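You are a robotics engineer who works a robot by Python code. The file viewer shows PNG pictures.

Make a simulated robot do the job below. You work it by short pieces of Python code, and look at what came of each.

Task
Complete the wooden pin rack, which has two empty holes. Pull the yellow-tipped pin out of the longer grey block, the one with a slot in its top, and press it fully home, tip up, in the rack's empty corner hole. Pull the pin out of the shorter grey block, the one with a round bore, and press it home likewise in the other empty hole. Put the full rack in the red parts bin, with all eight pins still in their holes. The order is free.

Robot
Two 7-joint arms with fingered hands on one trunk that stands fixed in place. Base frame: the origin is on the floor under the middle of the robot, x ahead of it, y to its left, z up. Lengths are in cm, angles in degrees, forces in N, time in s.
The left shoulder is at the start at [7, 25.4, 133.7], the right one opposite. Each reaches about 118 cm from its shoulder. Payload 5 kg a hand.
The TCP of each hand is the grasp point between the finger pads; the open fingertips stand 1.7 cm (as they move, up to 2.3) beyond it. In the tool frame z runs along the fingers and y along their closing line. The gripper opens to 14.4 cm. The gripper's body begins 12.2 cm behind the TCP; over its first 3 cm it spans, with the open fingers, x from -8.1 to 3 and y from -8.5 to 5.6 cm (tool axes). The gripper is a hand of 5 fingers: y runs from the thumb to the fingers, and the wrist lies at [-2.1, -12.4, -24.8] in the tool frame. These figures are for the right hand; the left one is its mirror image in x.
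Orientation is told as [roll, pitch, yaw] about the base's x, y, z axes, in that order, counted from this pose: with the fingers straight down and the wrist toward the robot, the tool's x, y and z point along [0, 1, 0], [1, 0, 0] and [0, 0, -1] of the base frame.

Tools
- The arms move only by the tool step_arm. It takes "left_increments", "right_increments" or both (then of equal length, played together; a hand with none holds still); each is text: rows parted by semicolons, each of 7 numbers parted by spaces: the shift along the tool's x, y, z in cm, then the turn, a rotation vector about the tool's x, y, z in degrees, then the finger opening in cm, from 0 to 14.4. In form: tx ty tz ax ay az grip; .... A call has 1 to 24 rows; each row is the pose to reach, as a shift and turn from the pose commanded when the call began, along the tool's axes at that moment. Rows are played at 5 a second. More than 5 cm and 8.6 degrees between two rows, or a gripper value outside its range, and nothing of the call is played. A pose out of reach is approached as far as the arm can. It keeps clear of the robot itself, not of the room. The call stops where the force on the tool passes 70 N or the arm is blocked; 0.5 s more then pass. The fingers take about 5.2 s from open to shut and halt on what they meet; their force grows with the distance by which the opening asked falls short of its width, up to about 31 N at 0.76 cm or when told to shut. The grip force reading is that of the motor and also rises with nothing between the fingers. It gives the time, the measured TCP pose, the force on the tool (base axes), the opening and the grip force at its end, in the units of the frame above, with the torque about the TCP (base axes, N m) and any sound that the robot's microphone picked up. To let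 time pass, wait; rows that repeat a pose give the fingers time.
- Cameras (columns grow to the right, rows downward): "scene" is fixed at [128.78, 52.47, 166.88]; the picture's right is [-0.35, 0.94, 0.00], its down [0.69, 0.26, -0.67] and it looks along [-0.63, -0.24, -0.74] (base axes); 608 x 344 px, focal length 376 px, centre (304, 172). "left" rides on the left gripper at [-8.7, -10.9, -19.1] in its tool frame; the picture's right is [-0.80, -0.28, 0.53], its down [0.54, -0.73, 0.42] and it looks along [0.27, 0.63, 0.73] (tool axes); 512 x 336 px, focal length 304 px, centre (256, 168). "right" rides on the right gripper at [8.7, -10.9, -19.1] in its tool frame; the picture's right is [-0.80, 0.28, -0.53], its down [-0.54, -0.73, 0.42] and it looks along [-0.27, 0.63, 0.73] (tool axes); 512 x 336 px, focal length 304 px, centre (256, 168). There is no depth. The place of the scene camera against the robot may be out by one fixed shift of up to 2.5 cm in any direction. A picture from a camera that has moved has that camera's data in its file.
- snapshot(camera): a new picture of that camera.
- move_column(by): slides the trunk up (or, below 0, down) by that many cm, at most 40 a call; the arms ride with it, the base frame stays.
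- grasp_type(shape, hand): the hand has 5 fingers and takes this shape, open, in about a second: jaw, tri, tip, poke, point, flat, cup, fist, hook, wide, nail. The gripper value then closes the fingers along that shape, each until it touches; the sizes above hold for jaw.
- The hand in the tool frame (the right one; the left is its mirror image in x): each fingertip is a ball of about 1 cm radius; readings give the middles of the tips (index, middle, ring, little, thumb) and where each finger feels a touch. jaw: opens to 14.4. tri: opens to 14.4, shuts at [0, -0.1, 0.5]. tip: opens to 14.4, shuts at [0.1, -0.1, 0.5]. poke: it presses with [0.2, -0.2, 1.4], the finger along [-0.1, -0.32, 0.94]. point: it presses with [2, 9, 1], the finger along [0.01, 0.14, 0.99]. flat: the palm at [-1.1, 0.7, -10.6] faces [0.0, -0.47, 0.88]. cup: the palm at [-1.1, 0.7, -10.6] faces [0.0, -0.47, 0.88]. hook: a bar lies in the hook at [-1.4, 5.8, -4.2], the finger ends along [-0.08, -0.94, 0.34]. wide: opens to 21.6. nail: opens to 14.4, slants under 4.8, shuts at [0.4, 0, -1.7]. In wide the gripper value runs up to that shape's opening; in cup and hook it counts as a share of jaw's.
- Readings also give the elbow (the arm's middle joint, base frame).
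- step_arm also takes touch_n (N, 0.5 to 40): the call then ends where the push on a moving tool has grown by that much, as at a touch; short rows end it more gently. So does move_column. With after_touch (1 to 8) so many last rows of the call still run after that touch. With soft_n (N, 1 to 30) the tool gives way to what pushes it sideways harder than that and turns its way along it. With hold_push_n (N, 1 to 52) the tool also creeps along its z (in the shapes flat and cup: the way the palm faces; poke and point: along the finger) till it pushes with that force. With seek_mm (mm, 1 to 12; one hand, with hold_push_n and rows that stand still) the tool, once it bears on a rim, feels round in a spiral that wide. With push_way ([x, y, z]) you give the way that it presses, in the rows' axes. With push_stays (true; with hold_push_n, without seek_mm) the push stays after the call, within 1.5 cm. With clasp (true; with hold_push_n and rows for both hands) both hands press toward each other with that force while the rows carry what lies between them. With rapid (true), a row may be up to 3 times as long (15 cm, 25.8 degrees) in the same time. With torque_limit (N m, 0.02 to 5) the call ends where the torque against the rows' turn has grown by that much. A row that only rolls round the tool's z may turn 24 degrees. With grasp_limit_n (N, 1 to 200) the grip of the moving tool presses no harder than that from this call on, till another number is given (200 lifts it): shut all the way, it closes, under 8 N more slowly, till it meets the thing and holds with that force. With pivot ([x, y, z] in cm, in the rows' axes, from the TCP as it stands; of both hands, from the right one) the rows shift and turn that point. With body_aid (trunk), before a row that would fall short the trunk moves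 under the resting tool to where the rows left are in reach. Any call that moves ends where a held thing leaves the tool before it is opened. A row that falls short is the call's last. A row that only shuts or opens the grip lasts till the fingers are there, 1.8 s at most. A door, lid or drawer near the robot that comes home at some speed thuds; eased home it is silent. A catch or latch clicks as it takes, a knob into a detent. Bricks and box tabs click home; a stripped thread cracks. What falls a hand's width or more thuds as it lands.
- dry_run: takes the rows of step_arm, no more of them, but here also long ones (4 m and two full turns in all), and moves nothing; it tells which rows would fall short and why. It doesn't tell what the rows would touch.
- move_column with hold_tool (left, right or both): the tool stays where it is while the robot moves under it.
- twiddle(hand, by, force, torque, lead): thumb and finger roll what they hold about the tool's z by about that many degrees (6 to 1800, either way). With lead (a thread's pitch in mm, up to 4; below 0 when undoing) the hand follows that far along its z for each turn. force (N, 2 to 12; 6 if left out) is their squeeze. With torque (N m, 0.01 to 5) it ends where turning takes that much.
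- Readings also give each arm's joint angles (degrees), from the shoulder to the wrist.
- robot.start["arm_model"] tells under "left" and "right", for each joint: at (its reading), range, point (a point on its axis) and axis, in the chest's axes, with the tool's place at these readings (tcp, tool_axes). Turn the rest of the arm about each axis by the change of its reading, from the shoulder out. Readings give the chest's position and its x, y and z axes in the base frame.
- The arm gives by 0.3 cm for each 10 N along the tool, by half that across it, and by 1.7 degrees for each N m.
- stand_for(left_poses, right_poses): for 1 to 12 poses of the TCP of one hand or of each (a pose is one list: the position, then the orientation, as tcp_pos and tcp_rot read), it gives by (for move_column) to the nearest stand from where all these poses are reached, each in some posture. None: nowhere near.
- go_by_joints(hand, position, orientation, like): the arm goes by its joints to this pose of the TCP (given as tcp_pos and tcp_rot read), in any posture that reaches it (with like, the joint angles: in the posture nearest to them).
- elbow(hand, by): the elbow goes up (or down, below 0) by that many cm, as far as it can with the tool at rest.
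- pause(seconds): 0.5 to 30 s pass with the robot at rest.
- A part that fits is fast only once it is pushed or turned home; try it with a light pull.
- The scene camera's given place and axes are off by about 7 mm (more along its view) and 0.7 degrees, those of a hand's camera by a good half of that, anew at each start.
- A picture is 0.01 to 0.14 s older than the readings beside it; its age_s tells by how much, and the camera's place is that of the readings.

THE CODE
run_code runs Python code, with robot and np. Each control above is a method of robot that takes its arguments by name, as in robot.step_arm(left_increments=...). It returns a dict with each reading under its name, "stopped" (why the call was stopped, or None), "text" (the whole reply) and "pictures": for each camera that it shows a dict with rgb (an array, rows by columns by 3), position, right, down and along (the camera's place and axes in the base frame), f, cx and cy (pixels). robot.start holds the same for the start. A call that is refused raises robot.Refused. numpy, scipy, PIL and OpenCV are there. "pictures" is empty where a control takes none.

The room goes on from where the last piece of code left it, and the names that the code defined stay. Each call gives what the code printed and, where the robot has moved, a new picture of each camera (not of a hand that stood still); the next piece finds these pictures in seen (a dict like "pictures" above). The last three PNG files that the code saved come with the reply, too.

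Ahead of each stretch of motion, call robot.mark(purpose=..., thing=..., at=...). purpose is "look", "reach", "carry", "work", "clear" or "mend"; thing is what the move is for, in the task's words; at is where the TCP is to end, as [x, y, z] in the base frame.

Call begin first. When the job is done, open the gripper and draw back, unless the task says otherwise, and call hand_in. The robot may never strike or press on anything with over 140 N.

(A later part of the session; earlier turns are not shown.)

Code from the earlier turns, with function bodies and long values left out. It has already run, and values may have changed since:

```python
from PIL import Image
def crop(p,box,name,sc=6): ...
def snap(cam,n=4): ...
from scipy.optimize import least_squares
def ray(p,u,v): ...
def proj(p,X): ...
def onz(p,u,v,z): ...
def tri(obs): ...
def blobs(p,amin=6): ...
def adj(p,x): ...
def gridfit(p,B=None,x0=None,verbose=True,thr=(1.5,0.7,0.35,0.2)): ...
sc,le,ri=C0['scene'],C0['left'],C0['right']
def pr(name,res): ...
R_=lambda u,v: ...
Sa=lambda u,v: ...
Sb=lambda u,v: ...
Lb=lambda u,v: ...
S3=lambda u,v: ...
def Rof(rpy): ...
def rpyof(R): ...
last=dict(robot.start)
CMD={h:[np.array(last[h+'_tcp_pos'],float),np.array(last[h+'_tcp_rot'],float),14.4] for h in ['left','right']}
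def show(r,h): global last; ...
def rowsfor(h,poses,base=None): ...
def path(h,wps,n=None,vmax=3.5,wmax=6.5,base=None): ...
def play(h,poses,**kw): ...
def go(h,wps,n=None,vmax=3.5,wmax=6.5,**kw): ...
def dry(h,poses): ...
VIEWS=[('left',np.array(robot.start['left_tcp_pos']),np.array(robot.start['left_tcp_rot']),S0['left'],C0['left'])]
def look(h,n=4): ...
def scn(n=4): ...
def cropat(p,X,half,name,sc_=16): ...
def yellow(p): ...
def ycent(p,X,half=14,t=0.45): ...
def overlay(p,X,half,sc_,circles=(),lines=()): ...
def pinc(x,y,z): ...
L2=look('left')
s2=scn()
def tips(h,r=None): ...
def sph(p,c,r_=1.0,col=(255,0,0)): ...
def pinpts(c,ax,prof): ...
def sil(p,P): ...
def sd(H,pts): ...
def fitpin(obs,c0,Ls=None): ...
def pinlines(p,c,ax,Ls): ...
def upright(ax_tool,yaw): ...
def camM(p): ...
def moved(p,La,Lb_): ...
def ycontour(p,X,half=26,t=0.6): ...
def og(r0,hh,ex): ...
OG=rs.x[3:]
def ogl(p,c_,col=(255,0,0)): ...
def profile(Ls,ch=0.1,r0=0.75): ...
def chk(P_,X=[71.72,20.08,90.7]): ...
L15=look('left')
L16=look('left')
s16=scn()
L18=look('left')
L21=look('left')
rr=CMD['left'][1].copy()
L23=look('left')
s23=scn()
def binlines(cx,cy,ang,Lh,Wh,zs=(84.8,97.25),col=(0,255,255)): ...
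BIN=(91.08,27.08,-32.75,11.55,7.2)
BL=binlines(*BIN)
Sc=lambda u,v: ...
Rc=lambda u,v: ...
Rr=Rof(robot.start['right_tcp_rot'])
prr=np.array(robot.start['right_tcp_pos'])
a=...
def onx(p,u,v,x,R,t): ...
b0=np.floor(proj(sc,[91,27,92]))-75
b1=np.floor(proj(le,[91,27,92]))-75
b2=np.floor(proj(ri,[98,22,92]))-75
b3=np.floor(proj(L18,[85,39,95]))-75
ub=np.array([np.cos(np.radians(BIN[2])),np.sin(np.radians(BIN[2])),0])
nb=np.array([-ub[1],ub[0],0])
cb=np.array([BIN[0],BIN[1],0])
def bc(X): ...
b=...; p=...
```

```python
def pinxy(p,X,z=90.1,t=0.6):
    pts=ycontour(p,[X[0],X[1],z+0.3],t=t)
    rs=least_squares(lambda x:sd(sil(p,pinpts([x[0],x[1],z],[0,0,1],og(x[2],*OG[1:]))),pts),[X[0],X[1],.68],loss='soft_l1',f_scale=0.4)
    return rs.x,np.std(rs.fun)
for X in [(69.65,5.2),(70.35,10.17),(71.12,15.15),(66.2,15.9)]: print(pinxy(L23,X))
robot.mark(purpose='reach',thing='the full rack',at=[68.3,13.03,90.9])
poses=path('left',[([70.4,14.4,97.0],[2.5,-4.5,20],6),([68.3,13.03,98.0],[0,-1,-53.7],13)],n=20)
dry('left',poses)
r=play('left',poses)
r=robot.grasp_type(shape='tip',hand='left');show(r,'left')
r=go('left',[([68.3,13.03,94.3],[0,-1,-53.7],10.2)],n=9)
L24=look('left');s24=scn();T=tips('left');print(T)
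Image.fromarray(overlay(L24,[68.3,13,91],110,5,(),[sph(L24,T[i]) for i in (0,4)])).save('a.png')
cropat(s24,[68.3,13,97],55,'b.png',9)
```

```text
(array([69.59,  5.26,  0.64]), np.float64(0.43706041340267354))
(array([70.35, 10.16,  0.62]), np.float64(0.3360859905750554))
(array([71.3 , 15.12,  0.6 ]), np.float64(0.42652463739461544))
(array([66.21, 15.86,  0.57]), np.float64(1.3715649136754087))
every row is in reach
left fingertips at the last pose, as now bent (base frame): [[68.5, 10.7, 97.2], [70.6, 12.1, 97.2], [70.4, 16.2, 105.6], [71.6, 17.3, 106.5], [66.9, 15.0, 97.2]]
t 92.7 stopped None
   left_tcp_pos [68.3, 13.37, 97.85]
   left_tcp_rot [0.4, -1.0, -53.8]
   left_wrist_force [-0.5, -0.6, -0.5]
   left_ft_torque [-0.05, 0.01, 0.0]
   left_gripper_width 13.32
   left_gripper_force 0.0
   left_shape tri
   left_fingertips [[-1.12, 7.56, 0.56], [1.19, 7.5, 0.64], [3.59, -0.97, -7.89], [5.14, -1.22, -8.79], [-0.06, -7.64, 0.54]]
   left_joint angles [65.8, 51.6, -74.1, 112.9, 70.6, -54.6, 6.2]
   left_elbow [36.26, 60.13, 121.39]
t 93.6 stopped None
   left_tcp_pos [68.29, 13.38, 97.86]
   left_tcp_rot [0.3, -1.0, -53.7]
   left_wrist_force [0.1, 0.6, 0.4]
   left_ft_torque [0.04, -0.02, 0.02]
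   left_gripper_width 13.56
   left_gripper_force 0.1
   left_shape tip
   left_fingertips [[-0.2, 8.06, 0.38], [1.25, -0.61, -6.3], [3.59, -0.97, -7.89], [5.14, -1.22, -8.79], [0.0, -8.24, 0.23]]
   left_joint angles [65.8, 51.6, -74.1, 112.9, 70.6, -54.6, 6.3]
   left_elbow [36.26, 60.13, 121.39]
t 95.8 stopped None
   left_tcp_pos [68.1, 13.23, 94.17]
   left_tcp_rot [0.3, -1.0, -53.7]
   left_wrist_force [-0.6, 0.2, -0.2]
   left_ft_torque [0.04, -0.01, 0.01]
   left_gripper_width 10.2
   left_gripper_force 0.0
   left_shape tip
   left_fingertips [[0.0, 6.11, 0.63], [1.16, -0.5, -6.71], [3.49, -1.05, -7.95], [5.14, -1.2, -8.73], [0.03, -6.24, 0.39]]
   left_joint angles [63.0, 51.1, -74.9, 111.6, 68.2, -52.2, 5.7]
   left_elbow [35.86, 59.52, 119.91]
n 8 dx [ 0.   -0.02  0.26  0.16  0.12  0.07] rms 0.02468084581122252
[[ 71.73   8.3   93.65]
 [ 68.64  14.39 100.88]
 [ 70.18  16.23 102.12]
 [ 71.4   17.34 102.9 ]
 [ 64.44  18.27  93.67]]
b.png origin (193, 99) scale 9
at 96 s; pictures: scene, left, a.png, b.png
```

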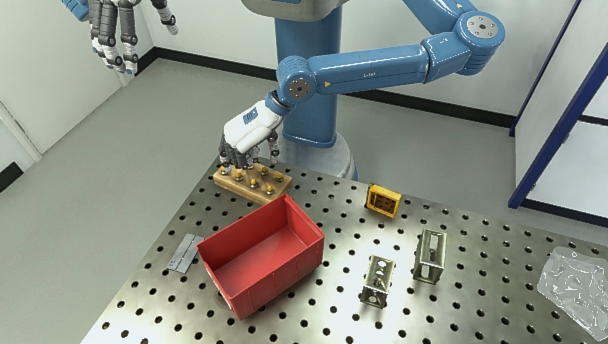

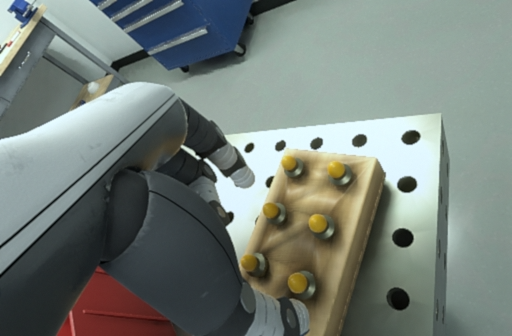

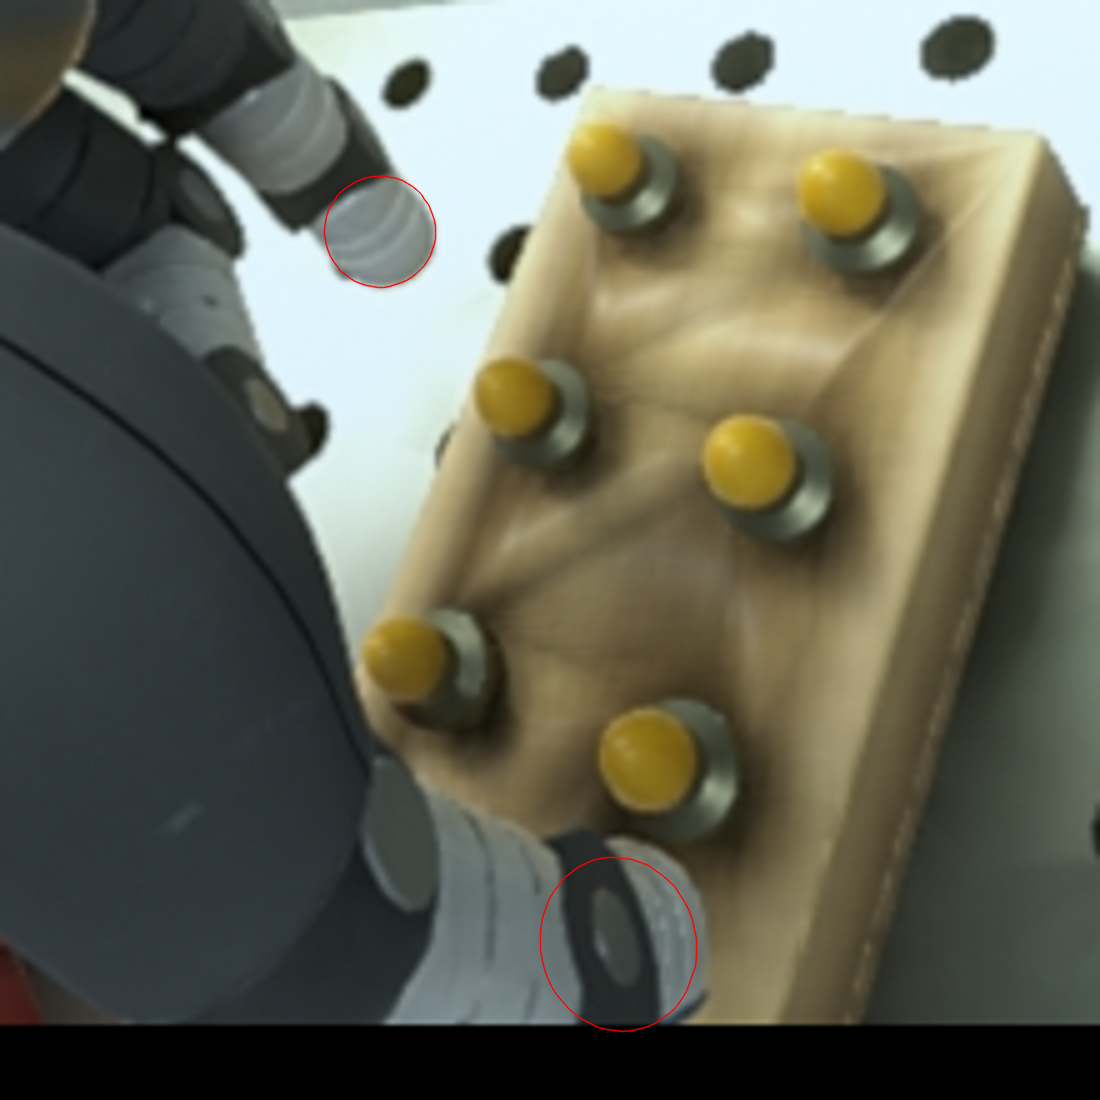

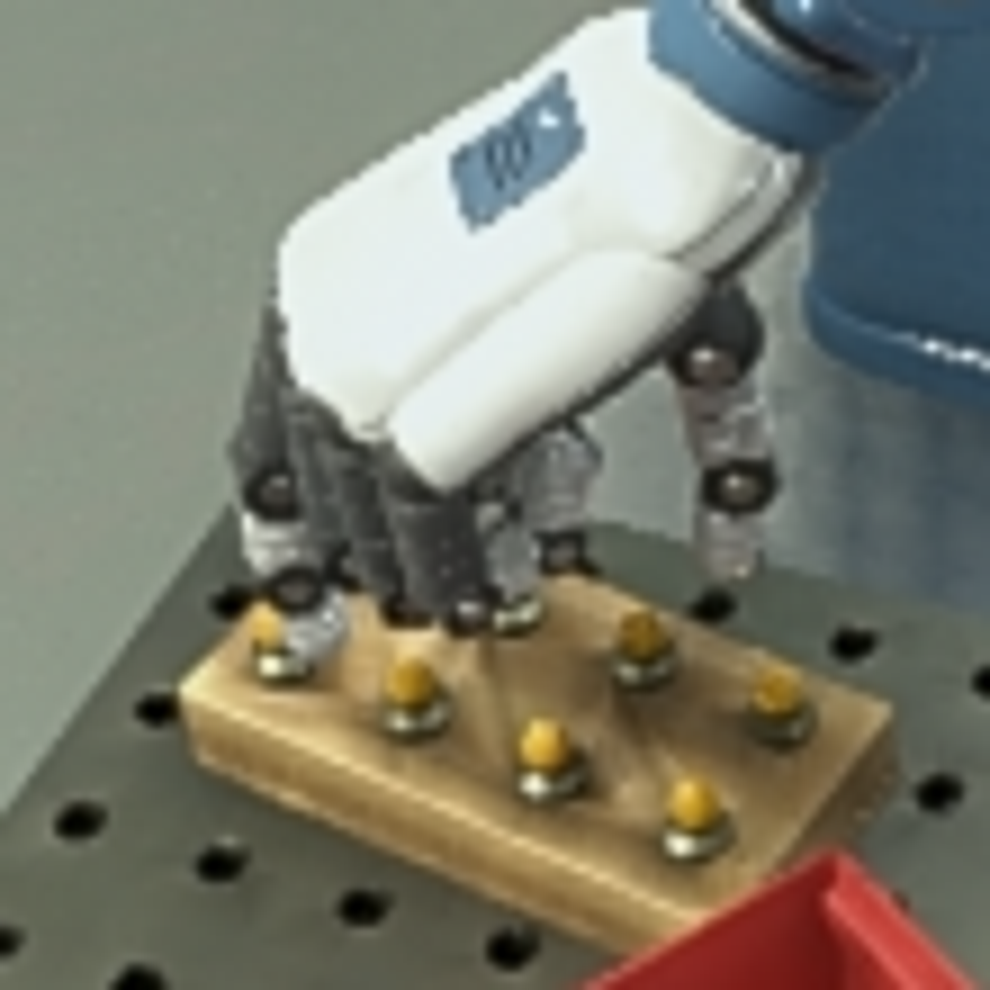

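```python
def pin3d(views,X,t=0.6):
    obs=[(p,ycontour(p,[X[0],X[1],X[2]+0.3],t=t)) for p in views]
    f=lambda x:np.concatenate([sd(sil(p,pinpts(x[:3],[0,0,1],og(x[3],*OG[1:]))),pts) for p,pts in obs])
    rs=least_squares(f,[*X,.65],loss='soft_l1',f_scale=0.4);return rs.x,round(np.std(rs.fun),2)
for X in [(69.6,5.25),(70.35,10.17),(71.2,15.15),(66.2,15.9)]: print(pin3d([L23,L24],[*X,90.1]))
print('h4',pin3d([L15,s24,s23],[71.95,20.1,90.1],t=0.62),pinxy(L15,[71.95,20.1]))
for X in [(69.6,5.25),(64.7,6),(70.35,10.17),(65.4,10.9),(71.2,15.15),(66.2,15.9)]: print(pinxy(L24,X))
Rt=Rof(last['left_tcp_rot']);pt=np.array(last['left_tcp_pos'])
for n,u,v,x in [('idx PIP',272,491,0.5),('idx DIP',297,591,1.0),('idx tip',318,630,0),('th IP',740,487,1.3),('th MCP',707,360,1.2),('th tip',730,550,0),('lit PIP',468,615,7.0),('lit DIP',562,552,6.7),('ring PIP',405,600,3.6),('mid PIP',335,565,1.3)]:
    P=onx(s24,193+u/9,99+v/9,x,Rt,pt);print(n,P,'c',round((P[0]+P[1])/1.414,2))
for n,u,v,x in [('th IP',291,316,-1.25),('th MCP',247,297,-1.8),('mid PIP',206,171,0.0),('mid DIP',220,212,0.1)]:
    P=onx(L24,u,v,x,Rt,pt);print(n,P,'c',round((P[0]+P[1])/1.414,2))
```

```text
(array([69.59,  5.28, 89.98,  0.62]), np.float64(1.01))
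(array([70.36, 10.18, 90.03,  0.6 ]), np.float64(0.82))
(array([71.29, 15.1 , 90.04,  0.55]), np.float64(1.07))
(array([66.21, 15.85, 90.08,  0.59]), np.float64(1.0))
h4 (array([72.03, 20.28, 89.74,  0.51]), np.float64(0.65)) (array([71.95, 20.02,  0.56]), np.float64(1.0267285609312509))
(array([69.49,  5.31,  0.51]), np.float64(0.904653440019062))
(array([64.62,  6.09,  0.57]), np.float64(1.1687405348495226))
(array([70.26, 10.19,  0.55]), np.float64(0.7904675467851616))
(array([65.39, 10.96,  0.58]), np.float64(1.2889285548608642))
(array([71.17, 15.08,  0.49]), np.float64(0.9183790717077808))
(array([66.19, 15.85,  0.59]), np.float64(0.22939525007025624))
idx PIP [ 0.5   6.58 -5.29] c 5.01
idx DIP [ 1.    6.5  -1.74] c 5.31
idx tip [0.   6.17 1.01] c 4.37
th IP [ 1.3  -6.49 -2.66] c -3.67
th MCP [ 1.2  -5.87 -7.69] c -3.3
th tip [ 0.   -6.25  1.15] c -4.42
lit PIP [ 7.    2.15 -5.53] c 6.47
lit DIP [ 6.7  -0.61 -6.87] c 4.31
ring PIP [ 3.6   3.63 -3.14] c 5.11
mid PIP [ 1.3   5.31 -2.76] c 4.67
th IP [-1.25 -6.71 -2.43] c -5.63
th MCP [-1.8  -6.45 -7.49] c -5.83
mid PIP [ 0.    3.51 -5.34] c 2.48
mid DIP [ 0.1   0.28 -4.73] c 0.27
at 96 s; pictures: none, as the robot has not moved
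```

```python
def poseof(Lq):
    for h,p_,r_,raw,q in VIEWS:
        if q is Lq: return Rof(r_),p_
def cylx(R,t,x0,x1,y,z,r_,col):
    th=np.linspace(0,2*np.pi,40)
    return [(np.stack([0*th+x,y+r_*np.cos(th),z+r_*np.sin(th)],1)@R.T+t-[0,0,0.2],col) for x in (x0,x1)]
ims=[]
for S_,Lq in [(s2,L2),(s16,L16),(s23,L23),(s24,L24)]:
    R,t=poseof(Lq)
    ln=cylx(R,t,4.8,7.0,2.15,-5.7,1.05,(255,0,0))+cylx(R,t,2.4,4.7,3.2,-5.0,1.15,(0,255,0))
    ims.append(overlay(S_,t+R@[4.5,2,-6],22,18,(),ln))
Image.fromarray(np.vstack([np.hstack(ims[:2]),np.hstack(ims[2:])])).save('a.png')
```

```text
at 96 s; pictures: a.png
```

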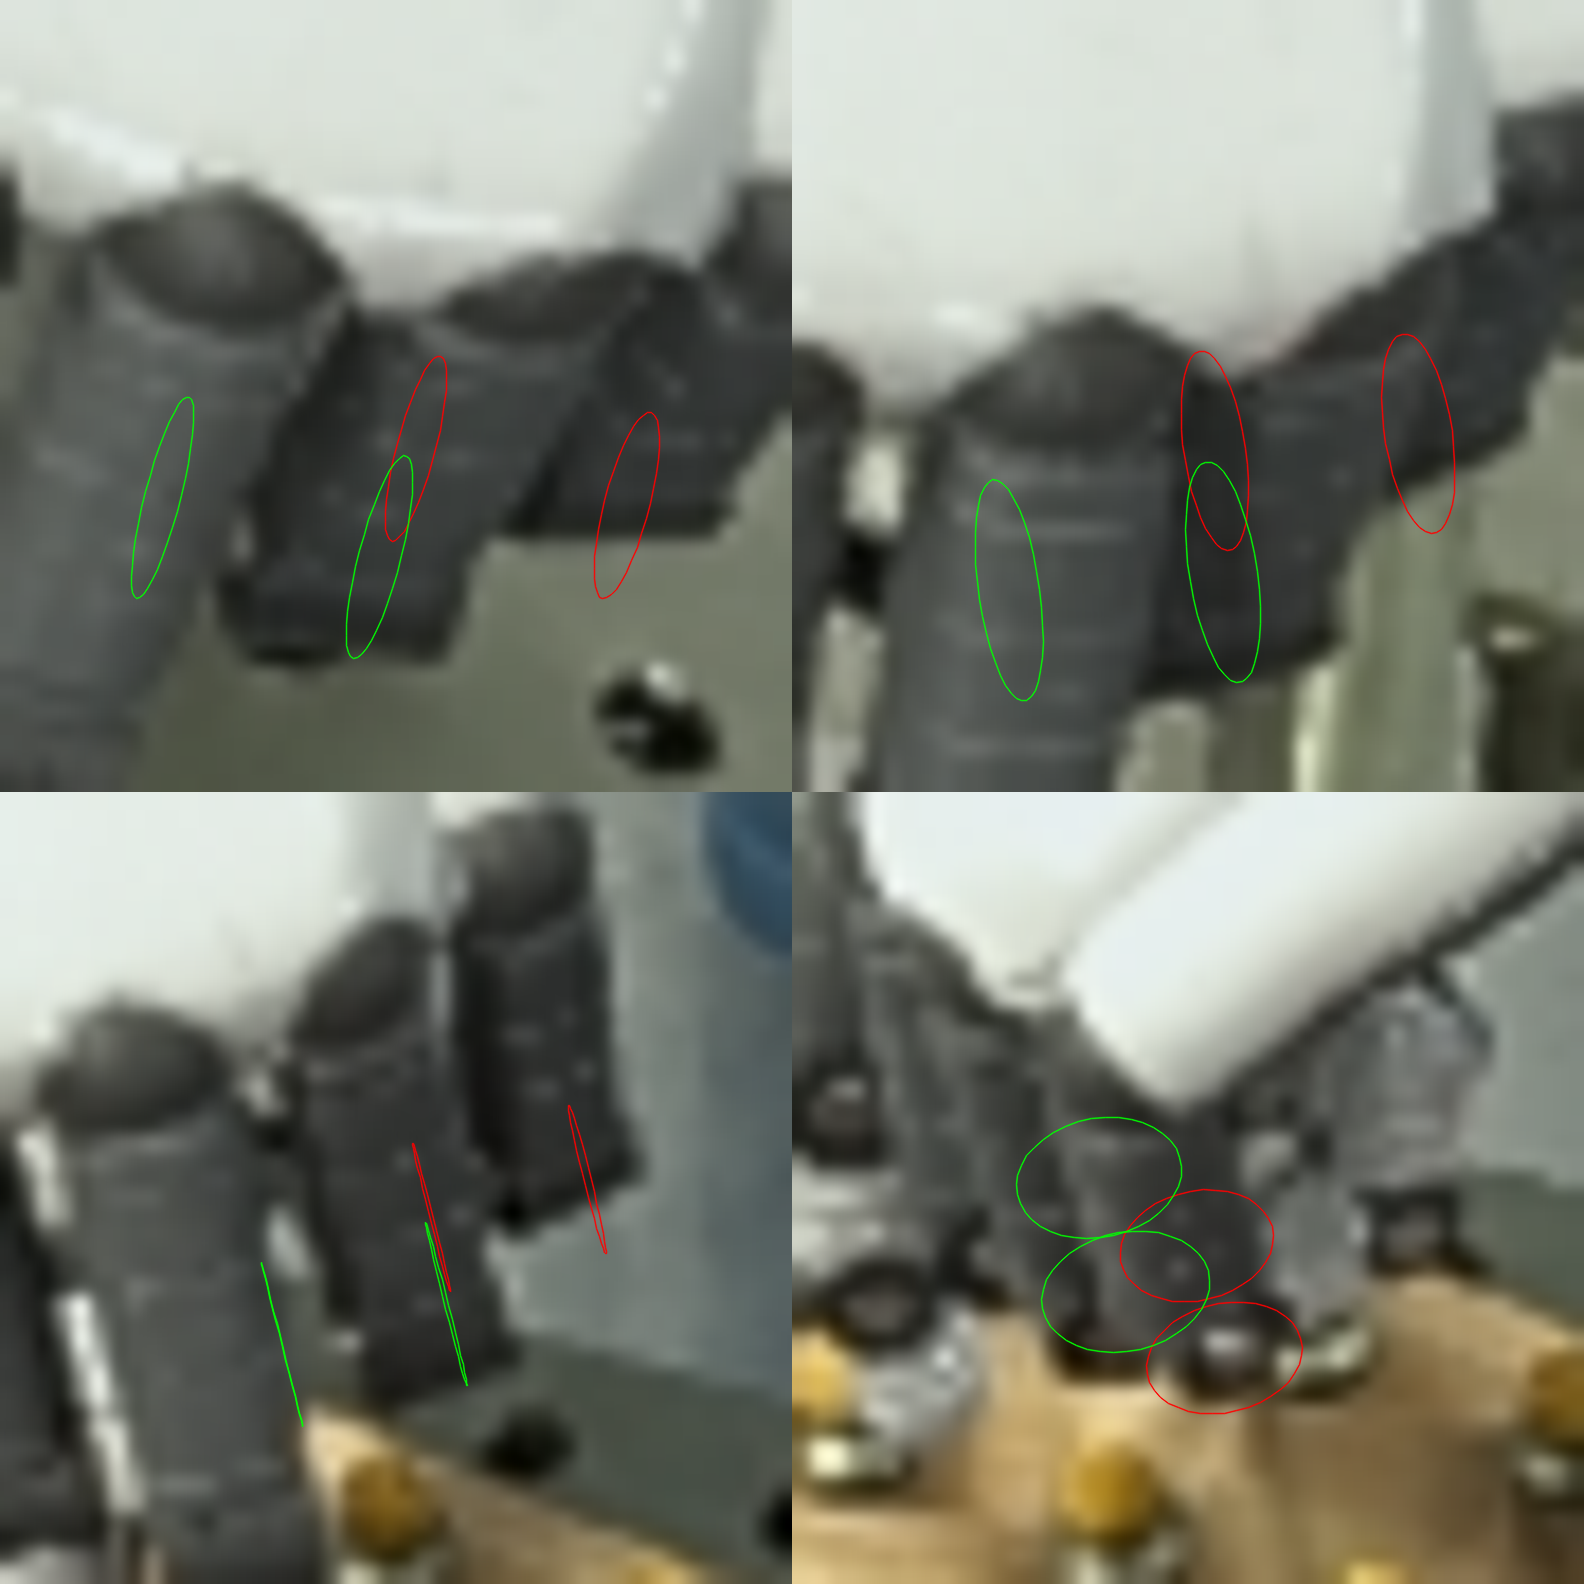

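```python
CMD['left'][0]=np.array(last['left_tcp_pos']);CMD['left'][1]=np.array(last['left_tcp_rot'])
r3=np.array([8,-1.2,-53.8]);pR=np.array([68.29,13.01,90.35])-Rof(r3)@[0.0,-0.05,0.5];print(pR)
robot.mark(purpose='reach',thing='the full rack',at=list(pR))
r=go('left',[(pR+[0,0,1.6],r3,9.7),(pR,r3,9.7)],n=10,touch_n=3)
L25=look('left');T=tips('left');print(T[[0,4]],T[[0,4]].mean(0))
Pa=np.array([70.36,10.18,90.15]);Pd=np.array([66.21,15.85,90.15]);dd=(Pa-Pd)/np.linalg.norm(Pa-Pd)
print('lateral',[(T[i]-Pa)@[-dd[1],dd[0],0] for i in (0,4)])
Image.fromarray(overlay(L25,[68.3,13,91],100,5,(),[sph(L25,T[i]) for i in (0,4)]+[([Pa+3*dd,Pd-3*dd],(0,255,0))])).save('a.png')
```

```text
[68.26 12.94 90.85]
t 98.3 stopped None
   left_tcp_pos [68.33, 13.0, 90.77]
   left_tcp_rot [7.7, -1.3, -53.9]
   left_wrist_force [-0.4, -0.2, -1.1]
   left_ft_torque [0.0, 0.0, 0.06]
   left_gripper_width 9.5
   left_gripper_force 0.1
   left_shape tip
   left_fingertips [[-0.07, 5.81, 0.54], [1.16, -0.5, -6.71], [3.54, -1.04, -7.83], [5.14, -1.2, -8.73], [-0.01, -5.94, 0.38]]
   left_joint angles [60.0, 50.0, -76.6, 113.7, 54.2, -51.5, 10.6]
   left_elbow [35.58, 58.87, 118.06]
n 7 dx [ 0.08 -0.2   0.34  0.51  0.07 -0.02] rms 0.08571412353060383
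[[71.76  8.3  90.36]
 [64.87 17.82 90.26]] [68.32 13.06 90.31]
lateral [np.float64(0.020152476313893), np.float64(0.07893533834989891)]
at 98 s; pictures: scene, left, a.png
```

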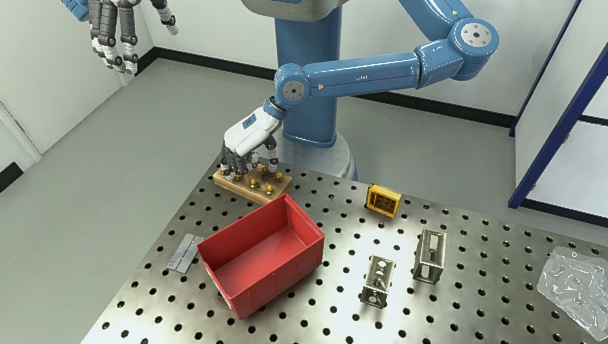

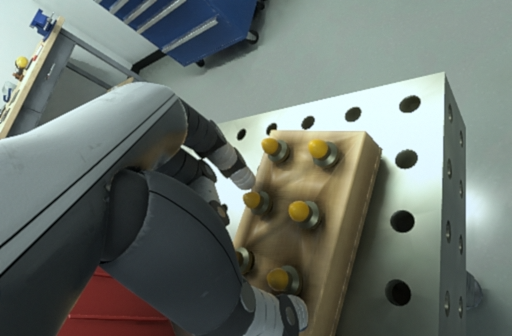

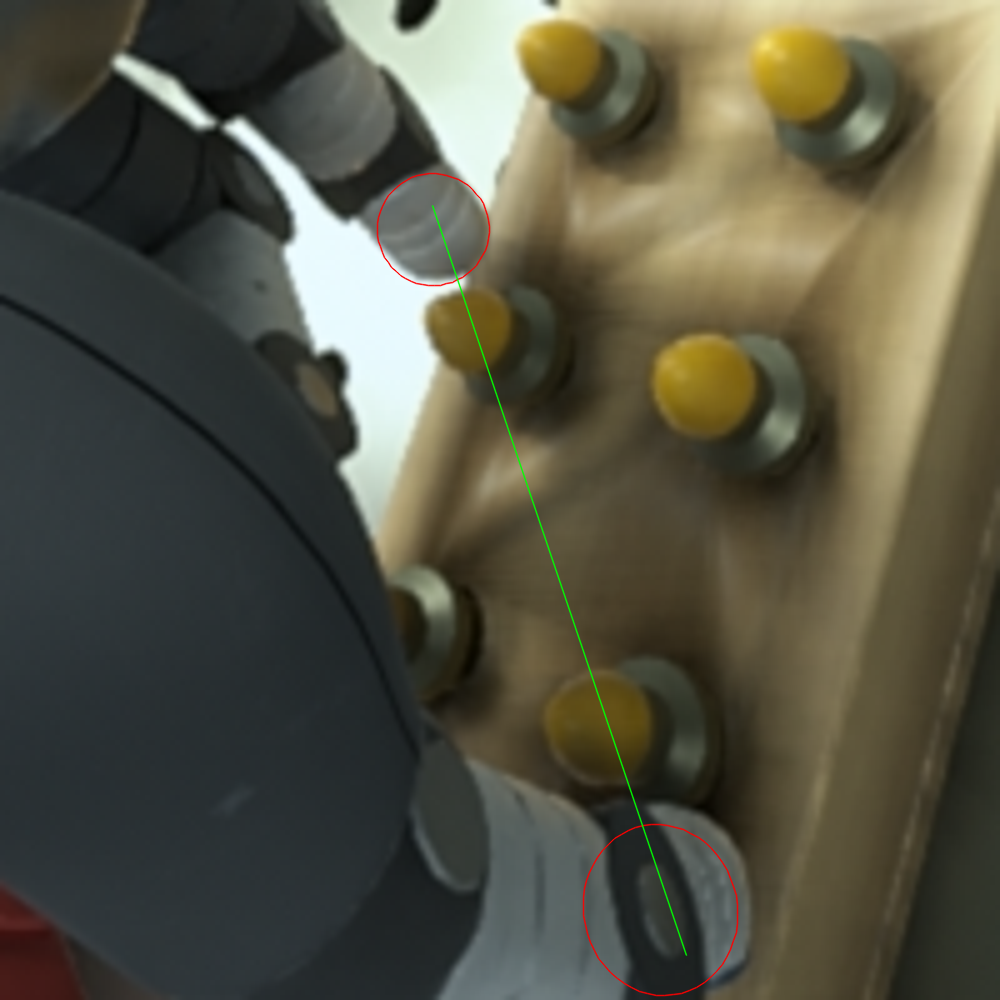

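```python
p=CMD['left'][0].copy();rr=CMD['left'][1].copy()
r=play('left',[(p,rr,8.2),(p,rr,6.5),(p,rr,6.5),(p,rr,6.5),(p,rr,6.5)],grasp_limit_n=24)
def camnom(h='left',n=4):
    p=snap(h,n);return adj(p,np.array([0,0,0.24,0,0,0]))
L26=camnom();T=tips('left');print(T[[0,4]],T[[0,4]].mean(0))
print('lateral',[(T[i]-Pa)@[-dd[1],dd[0],0] for i in (0,4)])
crop(L26,(180,110,406,336),'a.png',5)
```

```text
t 104.7 stopped None
   left_tcp_pos [68.34, 12.89, 90.86]
   left_tcp_rot [7.8, -1.1, -53.8]
   left_wrist_force [0.8, -0.9, 3.8]
   left_mean force [0.13, -0.34, 3.12]
   left_ft_torque [0.12, 0.06, -0.01]
   left_gripper_width 7.01
   left_gripper_force 5.3
   left_shape tip
   left_fingertips [[0.04, 4.46, 0.61], [1.18, -0.57, -7.32], [3.5, -1.01, -8.36], [5.15, -1.18, -9.24], [0.0, -4.83, 0.37]]
   left_touch [[0.01, 3.72, 0.91], None, None, None, [-0.14, -4.28, 1.12]]
   left_joint angles [60.2, 50.0, -76.6, 113.7, 54.4, -51.8, 10.5]
   left_elbow [35.63, 59.14, 118.26]
[[71.08  9.35 90.35]
 [65.53 16.81 90.4 ]] [68.31 13.08 90.37]
lateral [np.float64(0.09287447543462973), np.float64(0.020872738500474775)]
at 105 s; pictures: scene, left, a.png
```

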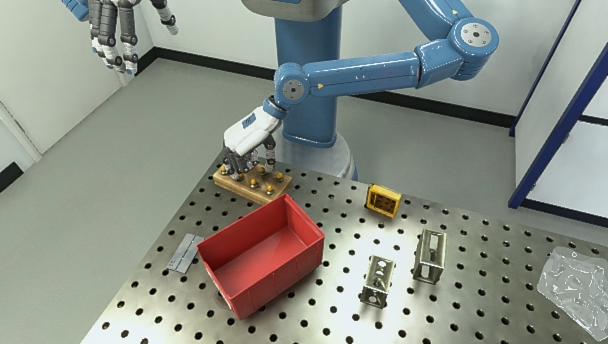

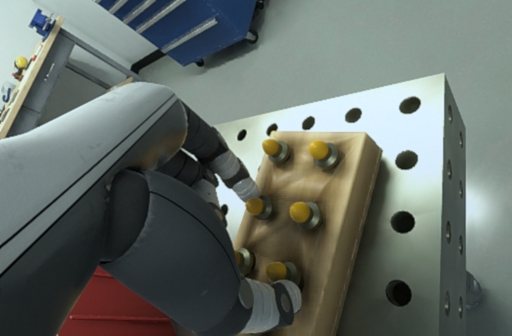

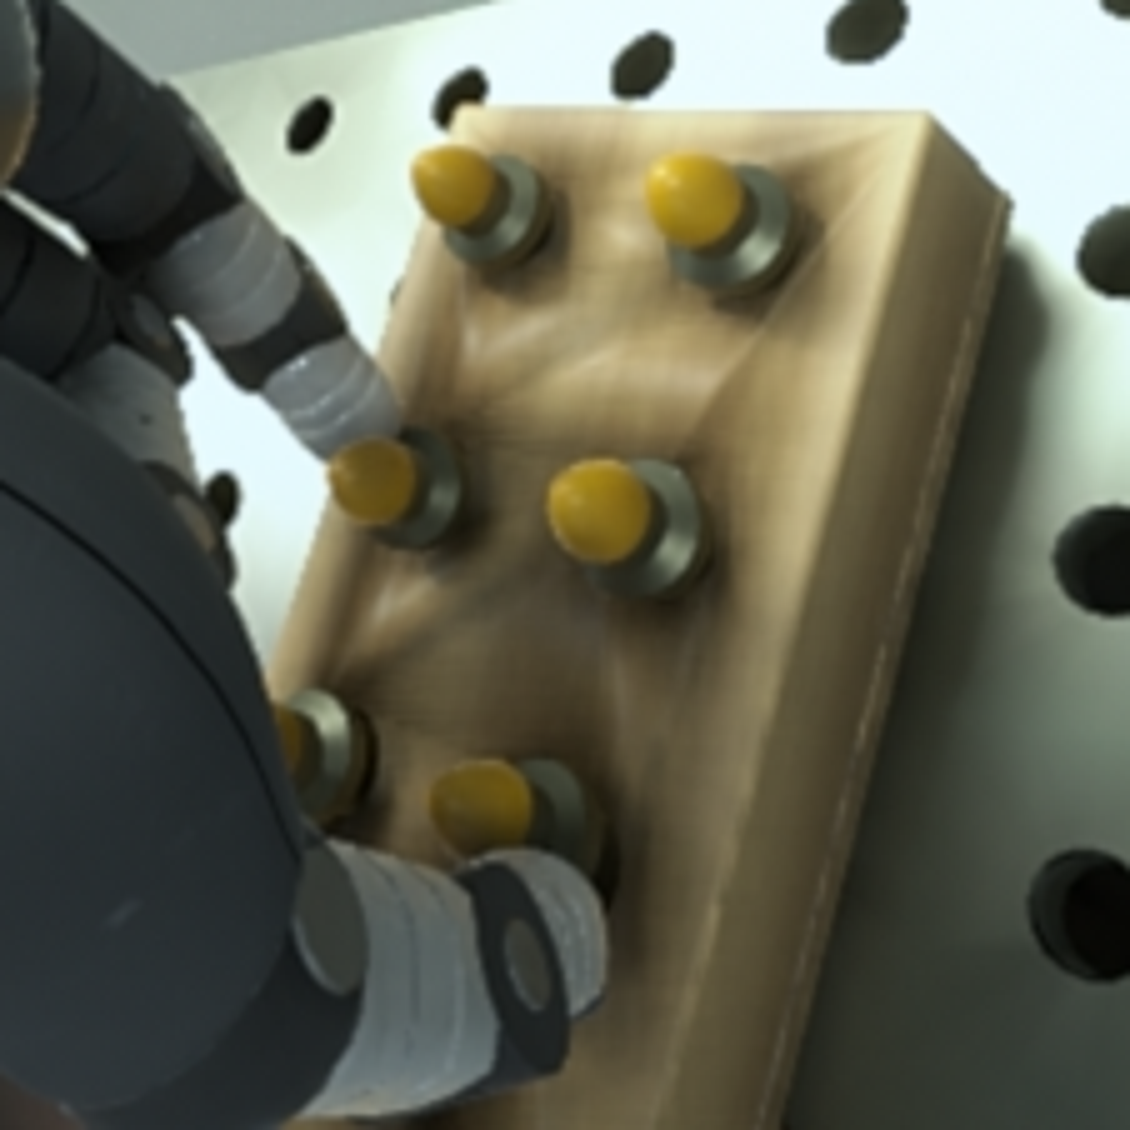

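```python
p=CMD['left'][0].copy();rr=CMD['left'][1].copy()
r=play('left',[(p,rr,0)],grasp_limit_n=14)
L27=camnom();T=tips('left');print(T[[0,4]],T[[0,4]].mean(0))
print('lateral',[(T[i]-Pa)@[-dd[1],dd[0],0] for i in (0,4)])
crop(L27,(180,110,406,336),'a.png',5)
s27=scn();crop(s27,(200,130,310,215),'b.png',11)
```

```text
t 109.8 stopped None
   left_tcp_pos [68.33, 12.88, 90.87]
   left_tcp_rot [7.8, -1.1, -53.8]
   left_wrist_force [0.6, -0.8, 3.3]
   left_mean force [0.25, -0.71, 3.58]
   left_ft_torque [0.06, 0.03, -0.01]
   left_gripper_width 7.01
   left_gripper_force 4.5
   left_shape tip
   left_fingertips [[0.04, 4.46, 0.61], [1.18, -0.62, -7.41], [3.5, -0.84, -8.56], [5.08, -1.08, -9.3], [0.04, -4.89, 0.39]]
   left_touch [[0.01, 3.77, 0.91], None, None, None, [-0.1, -4.25, 1.09]]
   left_joint angles [60.2, 50.0, -76.6, 113.7, 54.4, -51.9, 10.6]
   left_elbow [35.63, 59.14, 118.26]
[[71.07  9.34 90.36]
 [65.52 16.87 90.4 ]] [68.3  13.11 90.38]
lateral [np.float64(0.07889876909604486), np.float64(0.04924254181484249)]
at 111 s; pictures: scene, a.png, b.png
```

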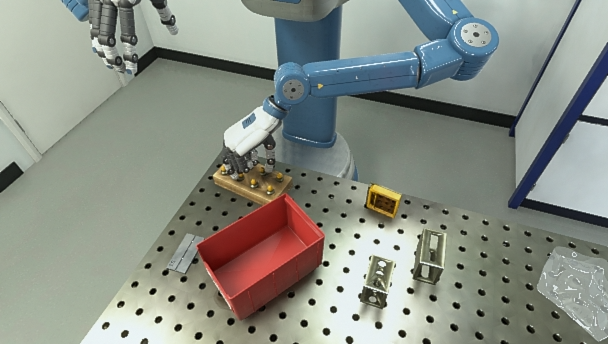

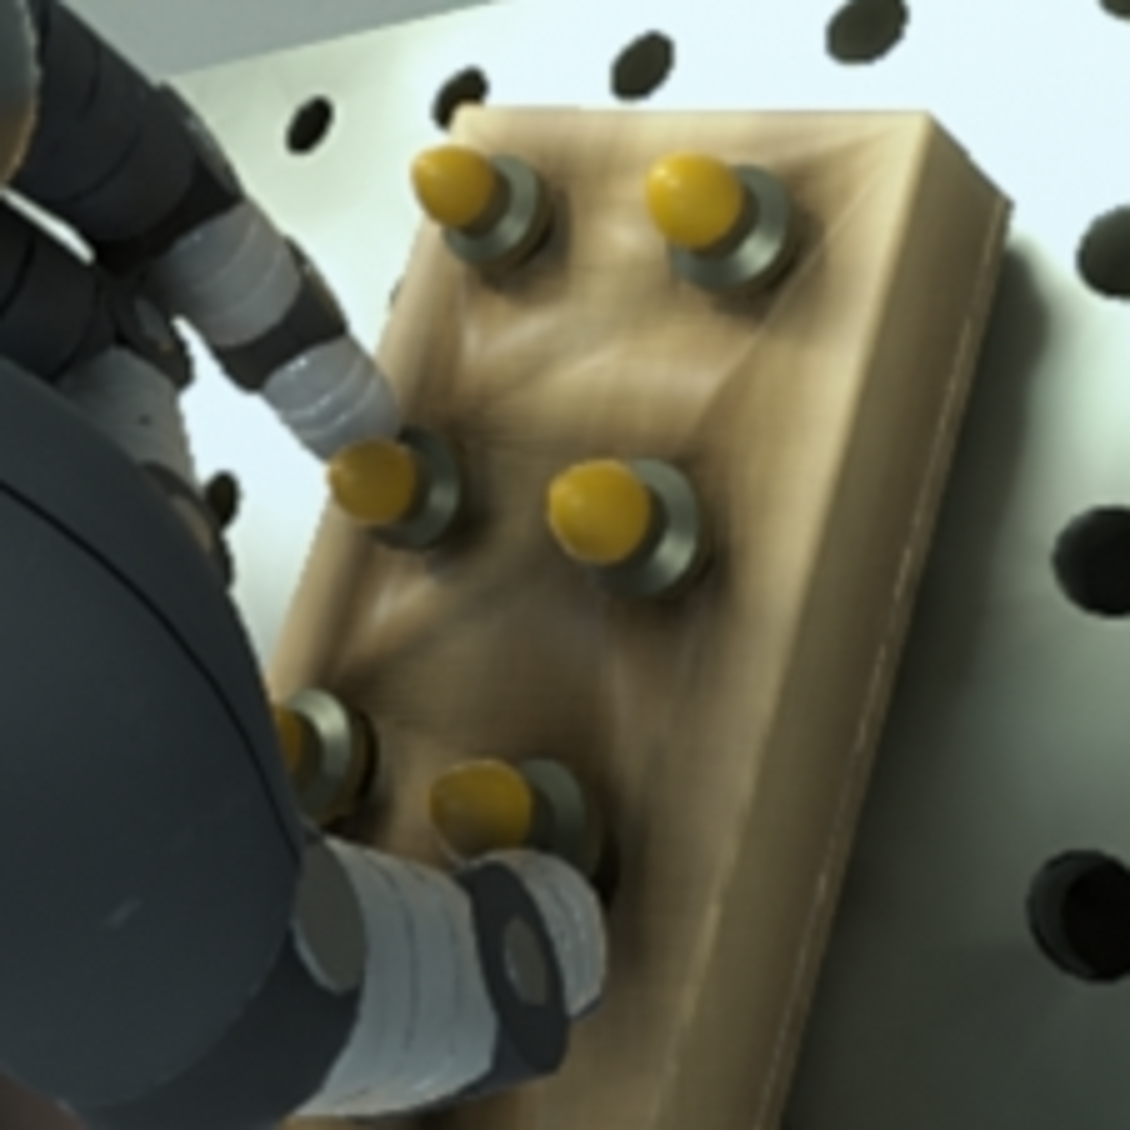

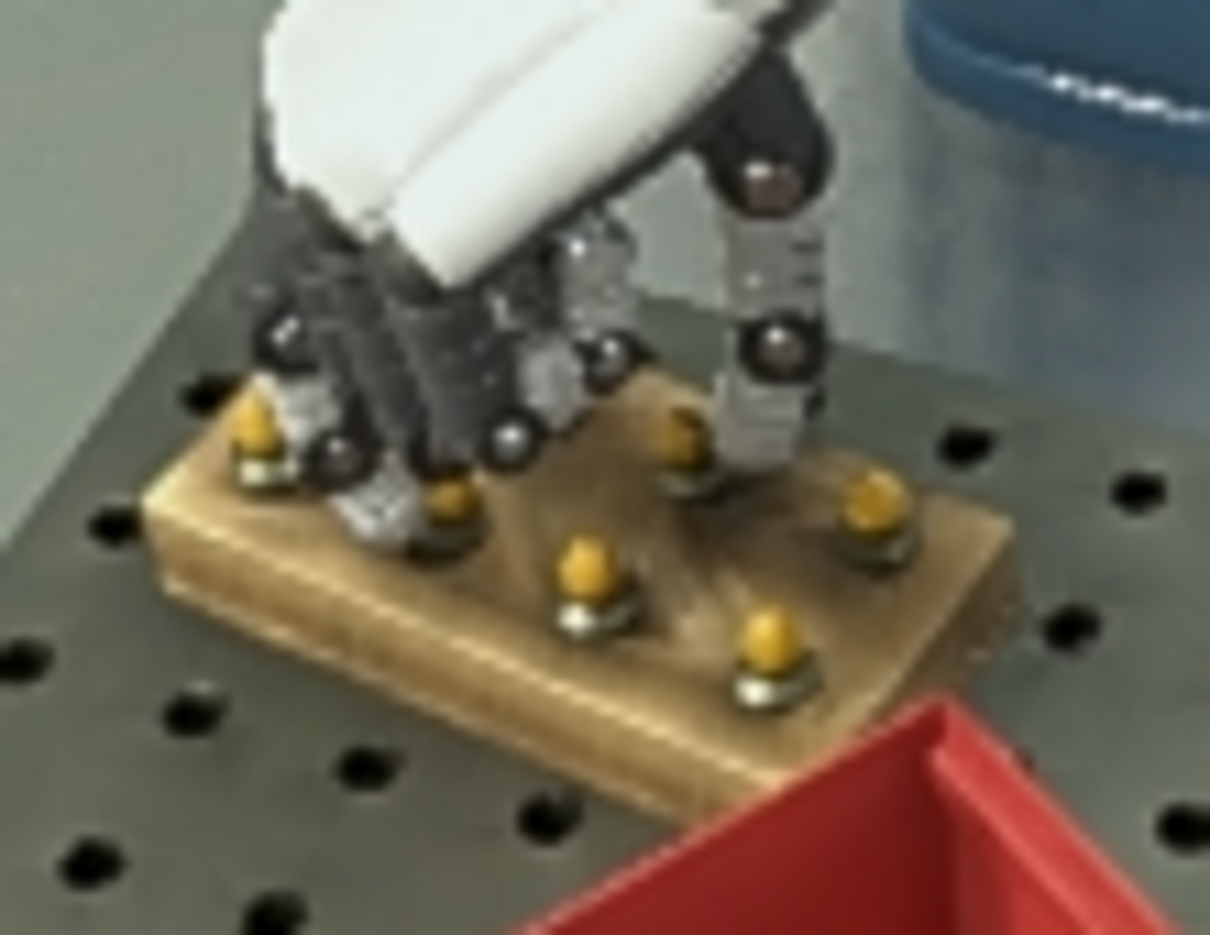

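```python
robot.mark(purpose='carry',thing='the full rack',at=[91.2,27.0,91.2])
p=CMD['left'][0].copy();rr=CMD['left'][1].copy()
r=play('left',[(p+[0,0,z],rr,0) for z in [0.1,0.2,0.3,0.4,0.5,0.6,0.75,0.9,1.0,1.0]],grasp_limit_n=18)
print(r['text'][:200])
L28=camnom();T=tips('left');print(T[[0,4]],T[[0,4]].mean(0))
crop(L28,(180,110,406,336),'a.png',5)
s28=scn();crop(s28,(200,130,310,215),'b.png',11)
```

```text
t 114.0 stopped None
   left_tcp_pos [68.33, 12.88, 92.0]
   left_tcp_rot [7.9, -1.2, -53.8]
   left_wrist_force [-0.1, 0.7, 4.2]
   left_ft_torque [0.07, 0.05, -0.02]
   left_gripper_width 5.95
   left_gripper_force 4.6
   left_shape tip
   left_fingertips [[-0.02, 3.65, 0.46], [1.17, -0.55, -7.46], [3.52, -0.89, -8.57], [5.05, -1.0, -9.38], [0.07, -4.3, 0.39]]
   left_touch [[-0.16, 3.06, 1.09], None, None, None, [0.05, -3.6, 0.94]]
   left_joint angles [60.8, 50.2, -76.0, 114.3, 55.2, -52.5, 10.6]
   left_elbow [35.74, 59.19, 118.79]
time_s: 114.0
left_tcp_pos: [68.33, 12.88, 92.0]
left_tcp_rot: [7.9, -1.2, -53.8]
left_wrist_force: [-0.1, 0.7, 4.2]
left_ft_torque: [0.07, 0.05, -0.02]
left_gripper_width: 5.95
left_gripper_force: 4.
[[70.53  9.95 91.62]
 [65.89 16.42 91.53]] [68.21 13.18 91.58]
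at 115 s; pictures: scene, left, a.png, b.png
```

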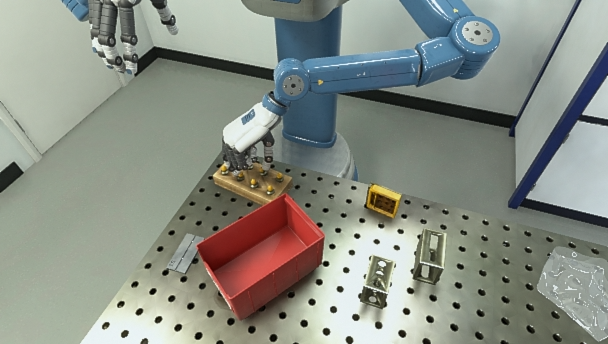

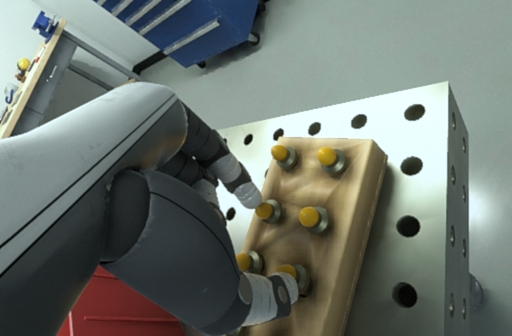

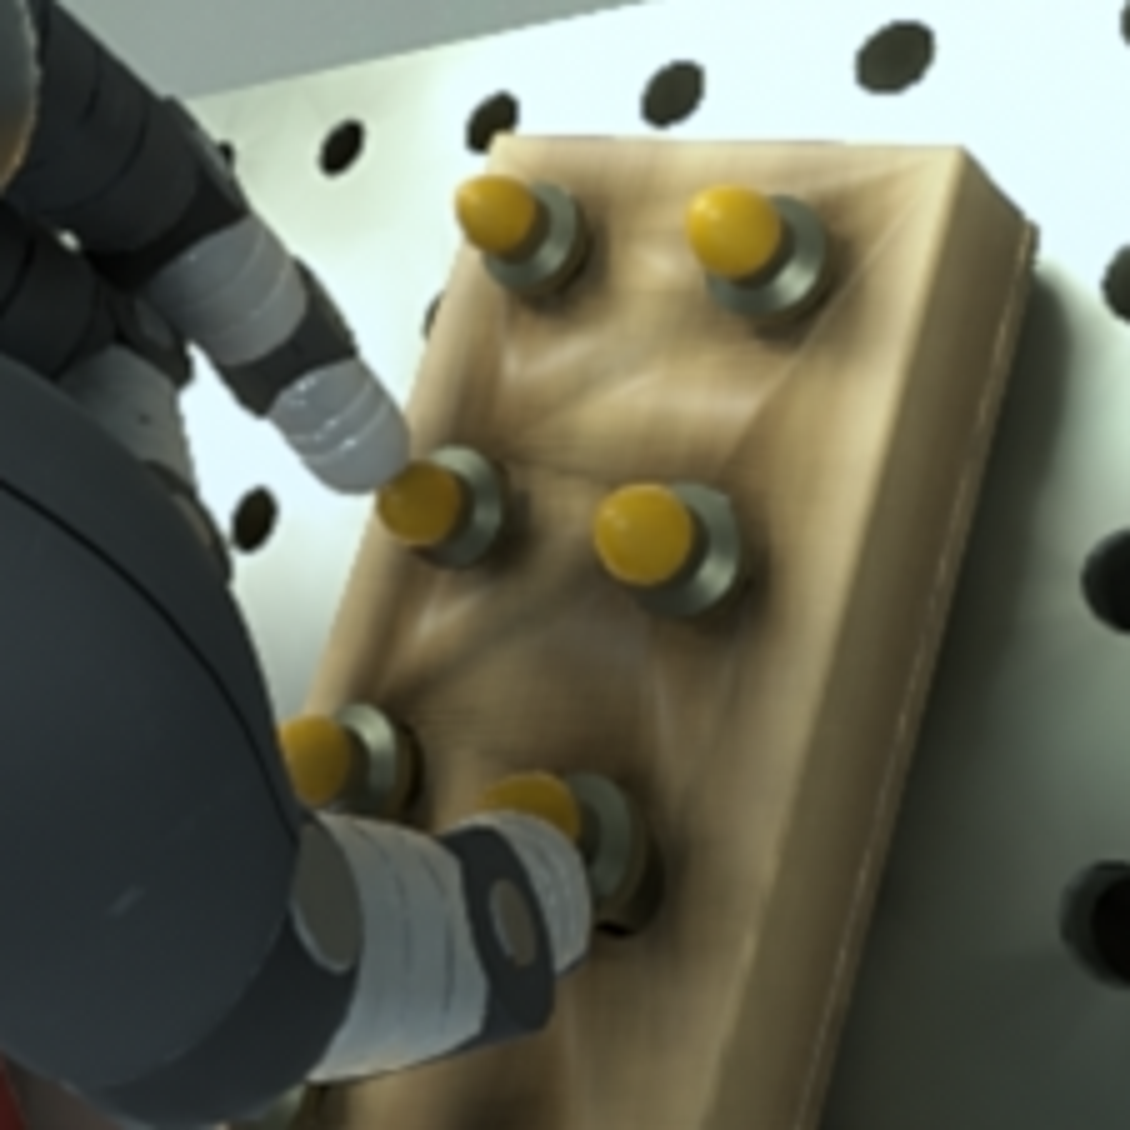

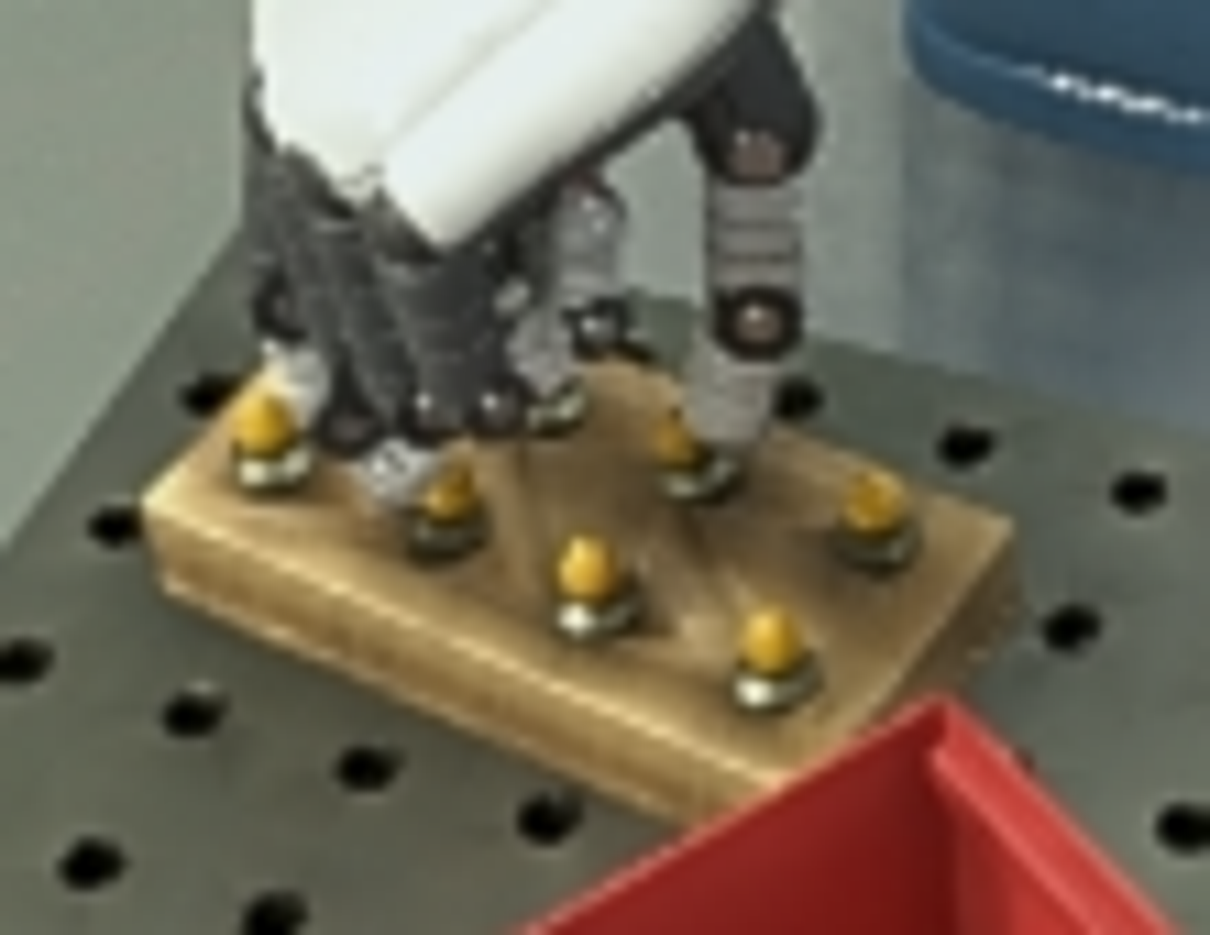

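```python
robot.mark(purpose='mend',thing='the full rack, letting go of the slipped grip',at=[68.3,12.9,97])
p=CMD['left'][0].copy();rr=CMD['left'][1].copy()
r=play('left',[(p,rr,8.0)]+[(p+[0,0,z],rr,11) for z in [0.4,1.2,2.4,3.8,5.0,5.8]],grasp_limit_n=200)
L29=look('left');s29=scn()
crop(L29,(220,110,446,336),'a.png',5);crop(s29,(200,130,310,215),'b.png',11)
def wall(sgn,z,w,col): return ([cb+a*ub+sgn*w*nb+[0,0,z] for a in np.linspace(-11,11,12)],col)
ln=[wall(-1,84.8,7.0,(0,255,0)),wall(-1,97.25,7.45,(0,255,255)),wall(-1,97.25,7.15,(255,255,0)),wall(1,97.25,7.45,(0,255,255)),wall(1,97.25,7.15,(255,255,0)),wall(1,85.15,6.7,(0,0,255)),wall(1,84.8,7.0,(0,255,0))]
Image.fromarray(np.hstack([overlay(L21,[88,21,92],90,5,(),ln),overlay(L18,[86,36.5,94],75,6,(),ln)])).save('c.png')
```

```text
t 119.3 stopped None
   left_tcp_pos [68.36, 12.79, 97.72]
   left_tcp_rot [7.9, -1.2, -53.8]
   left_wrist_force [0.3, 0.3, 0.2]
   left_ft_torque [-0.01, 0.02, 0.01]
   left_gripper_width 10.96
   left_gripper_force 0.0
   left_shape tip
   left_fingertips [[0.03, 6.49, 0.62], [1.18, -0.52, -6.73], [3.56, -1.01, -7.89], [5.17, -1.28, -8.78], [-0.1, -6.64, 0.36]]
   left_joint angles [64.4, 50.8, -73.6, 116.7, 59.5, -56.9, 10.7]
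   left_elbow [36.58, 59.59, 120.47]
n 11 dx [ 0.09 -0.18  0.27  0.07  0.21  0.09] rms 0.09190185636876123
at 119 s; pictures: scene, left, a.png, b.png, c.png
```

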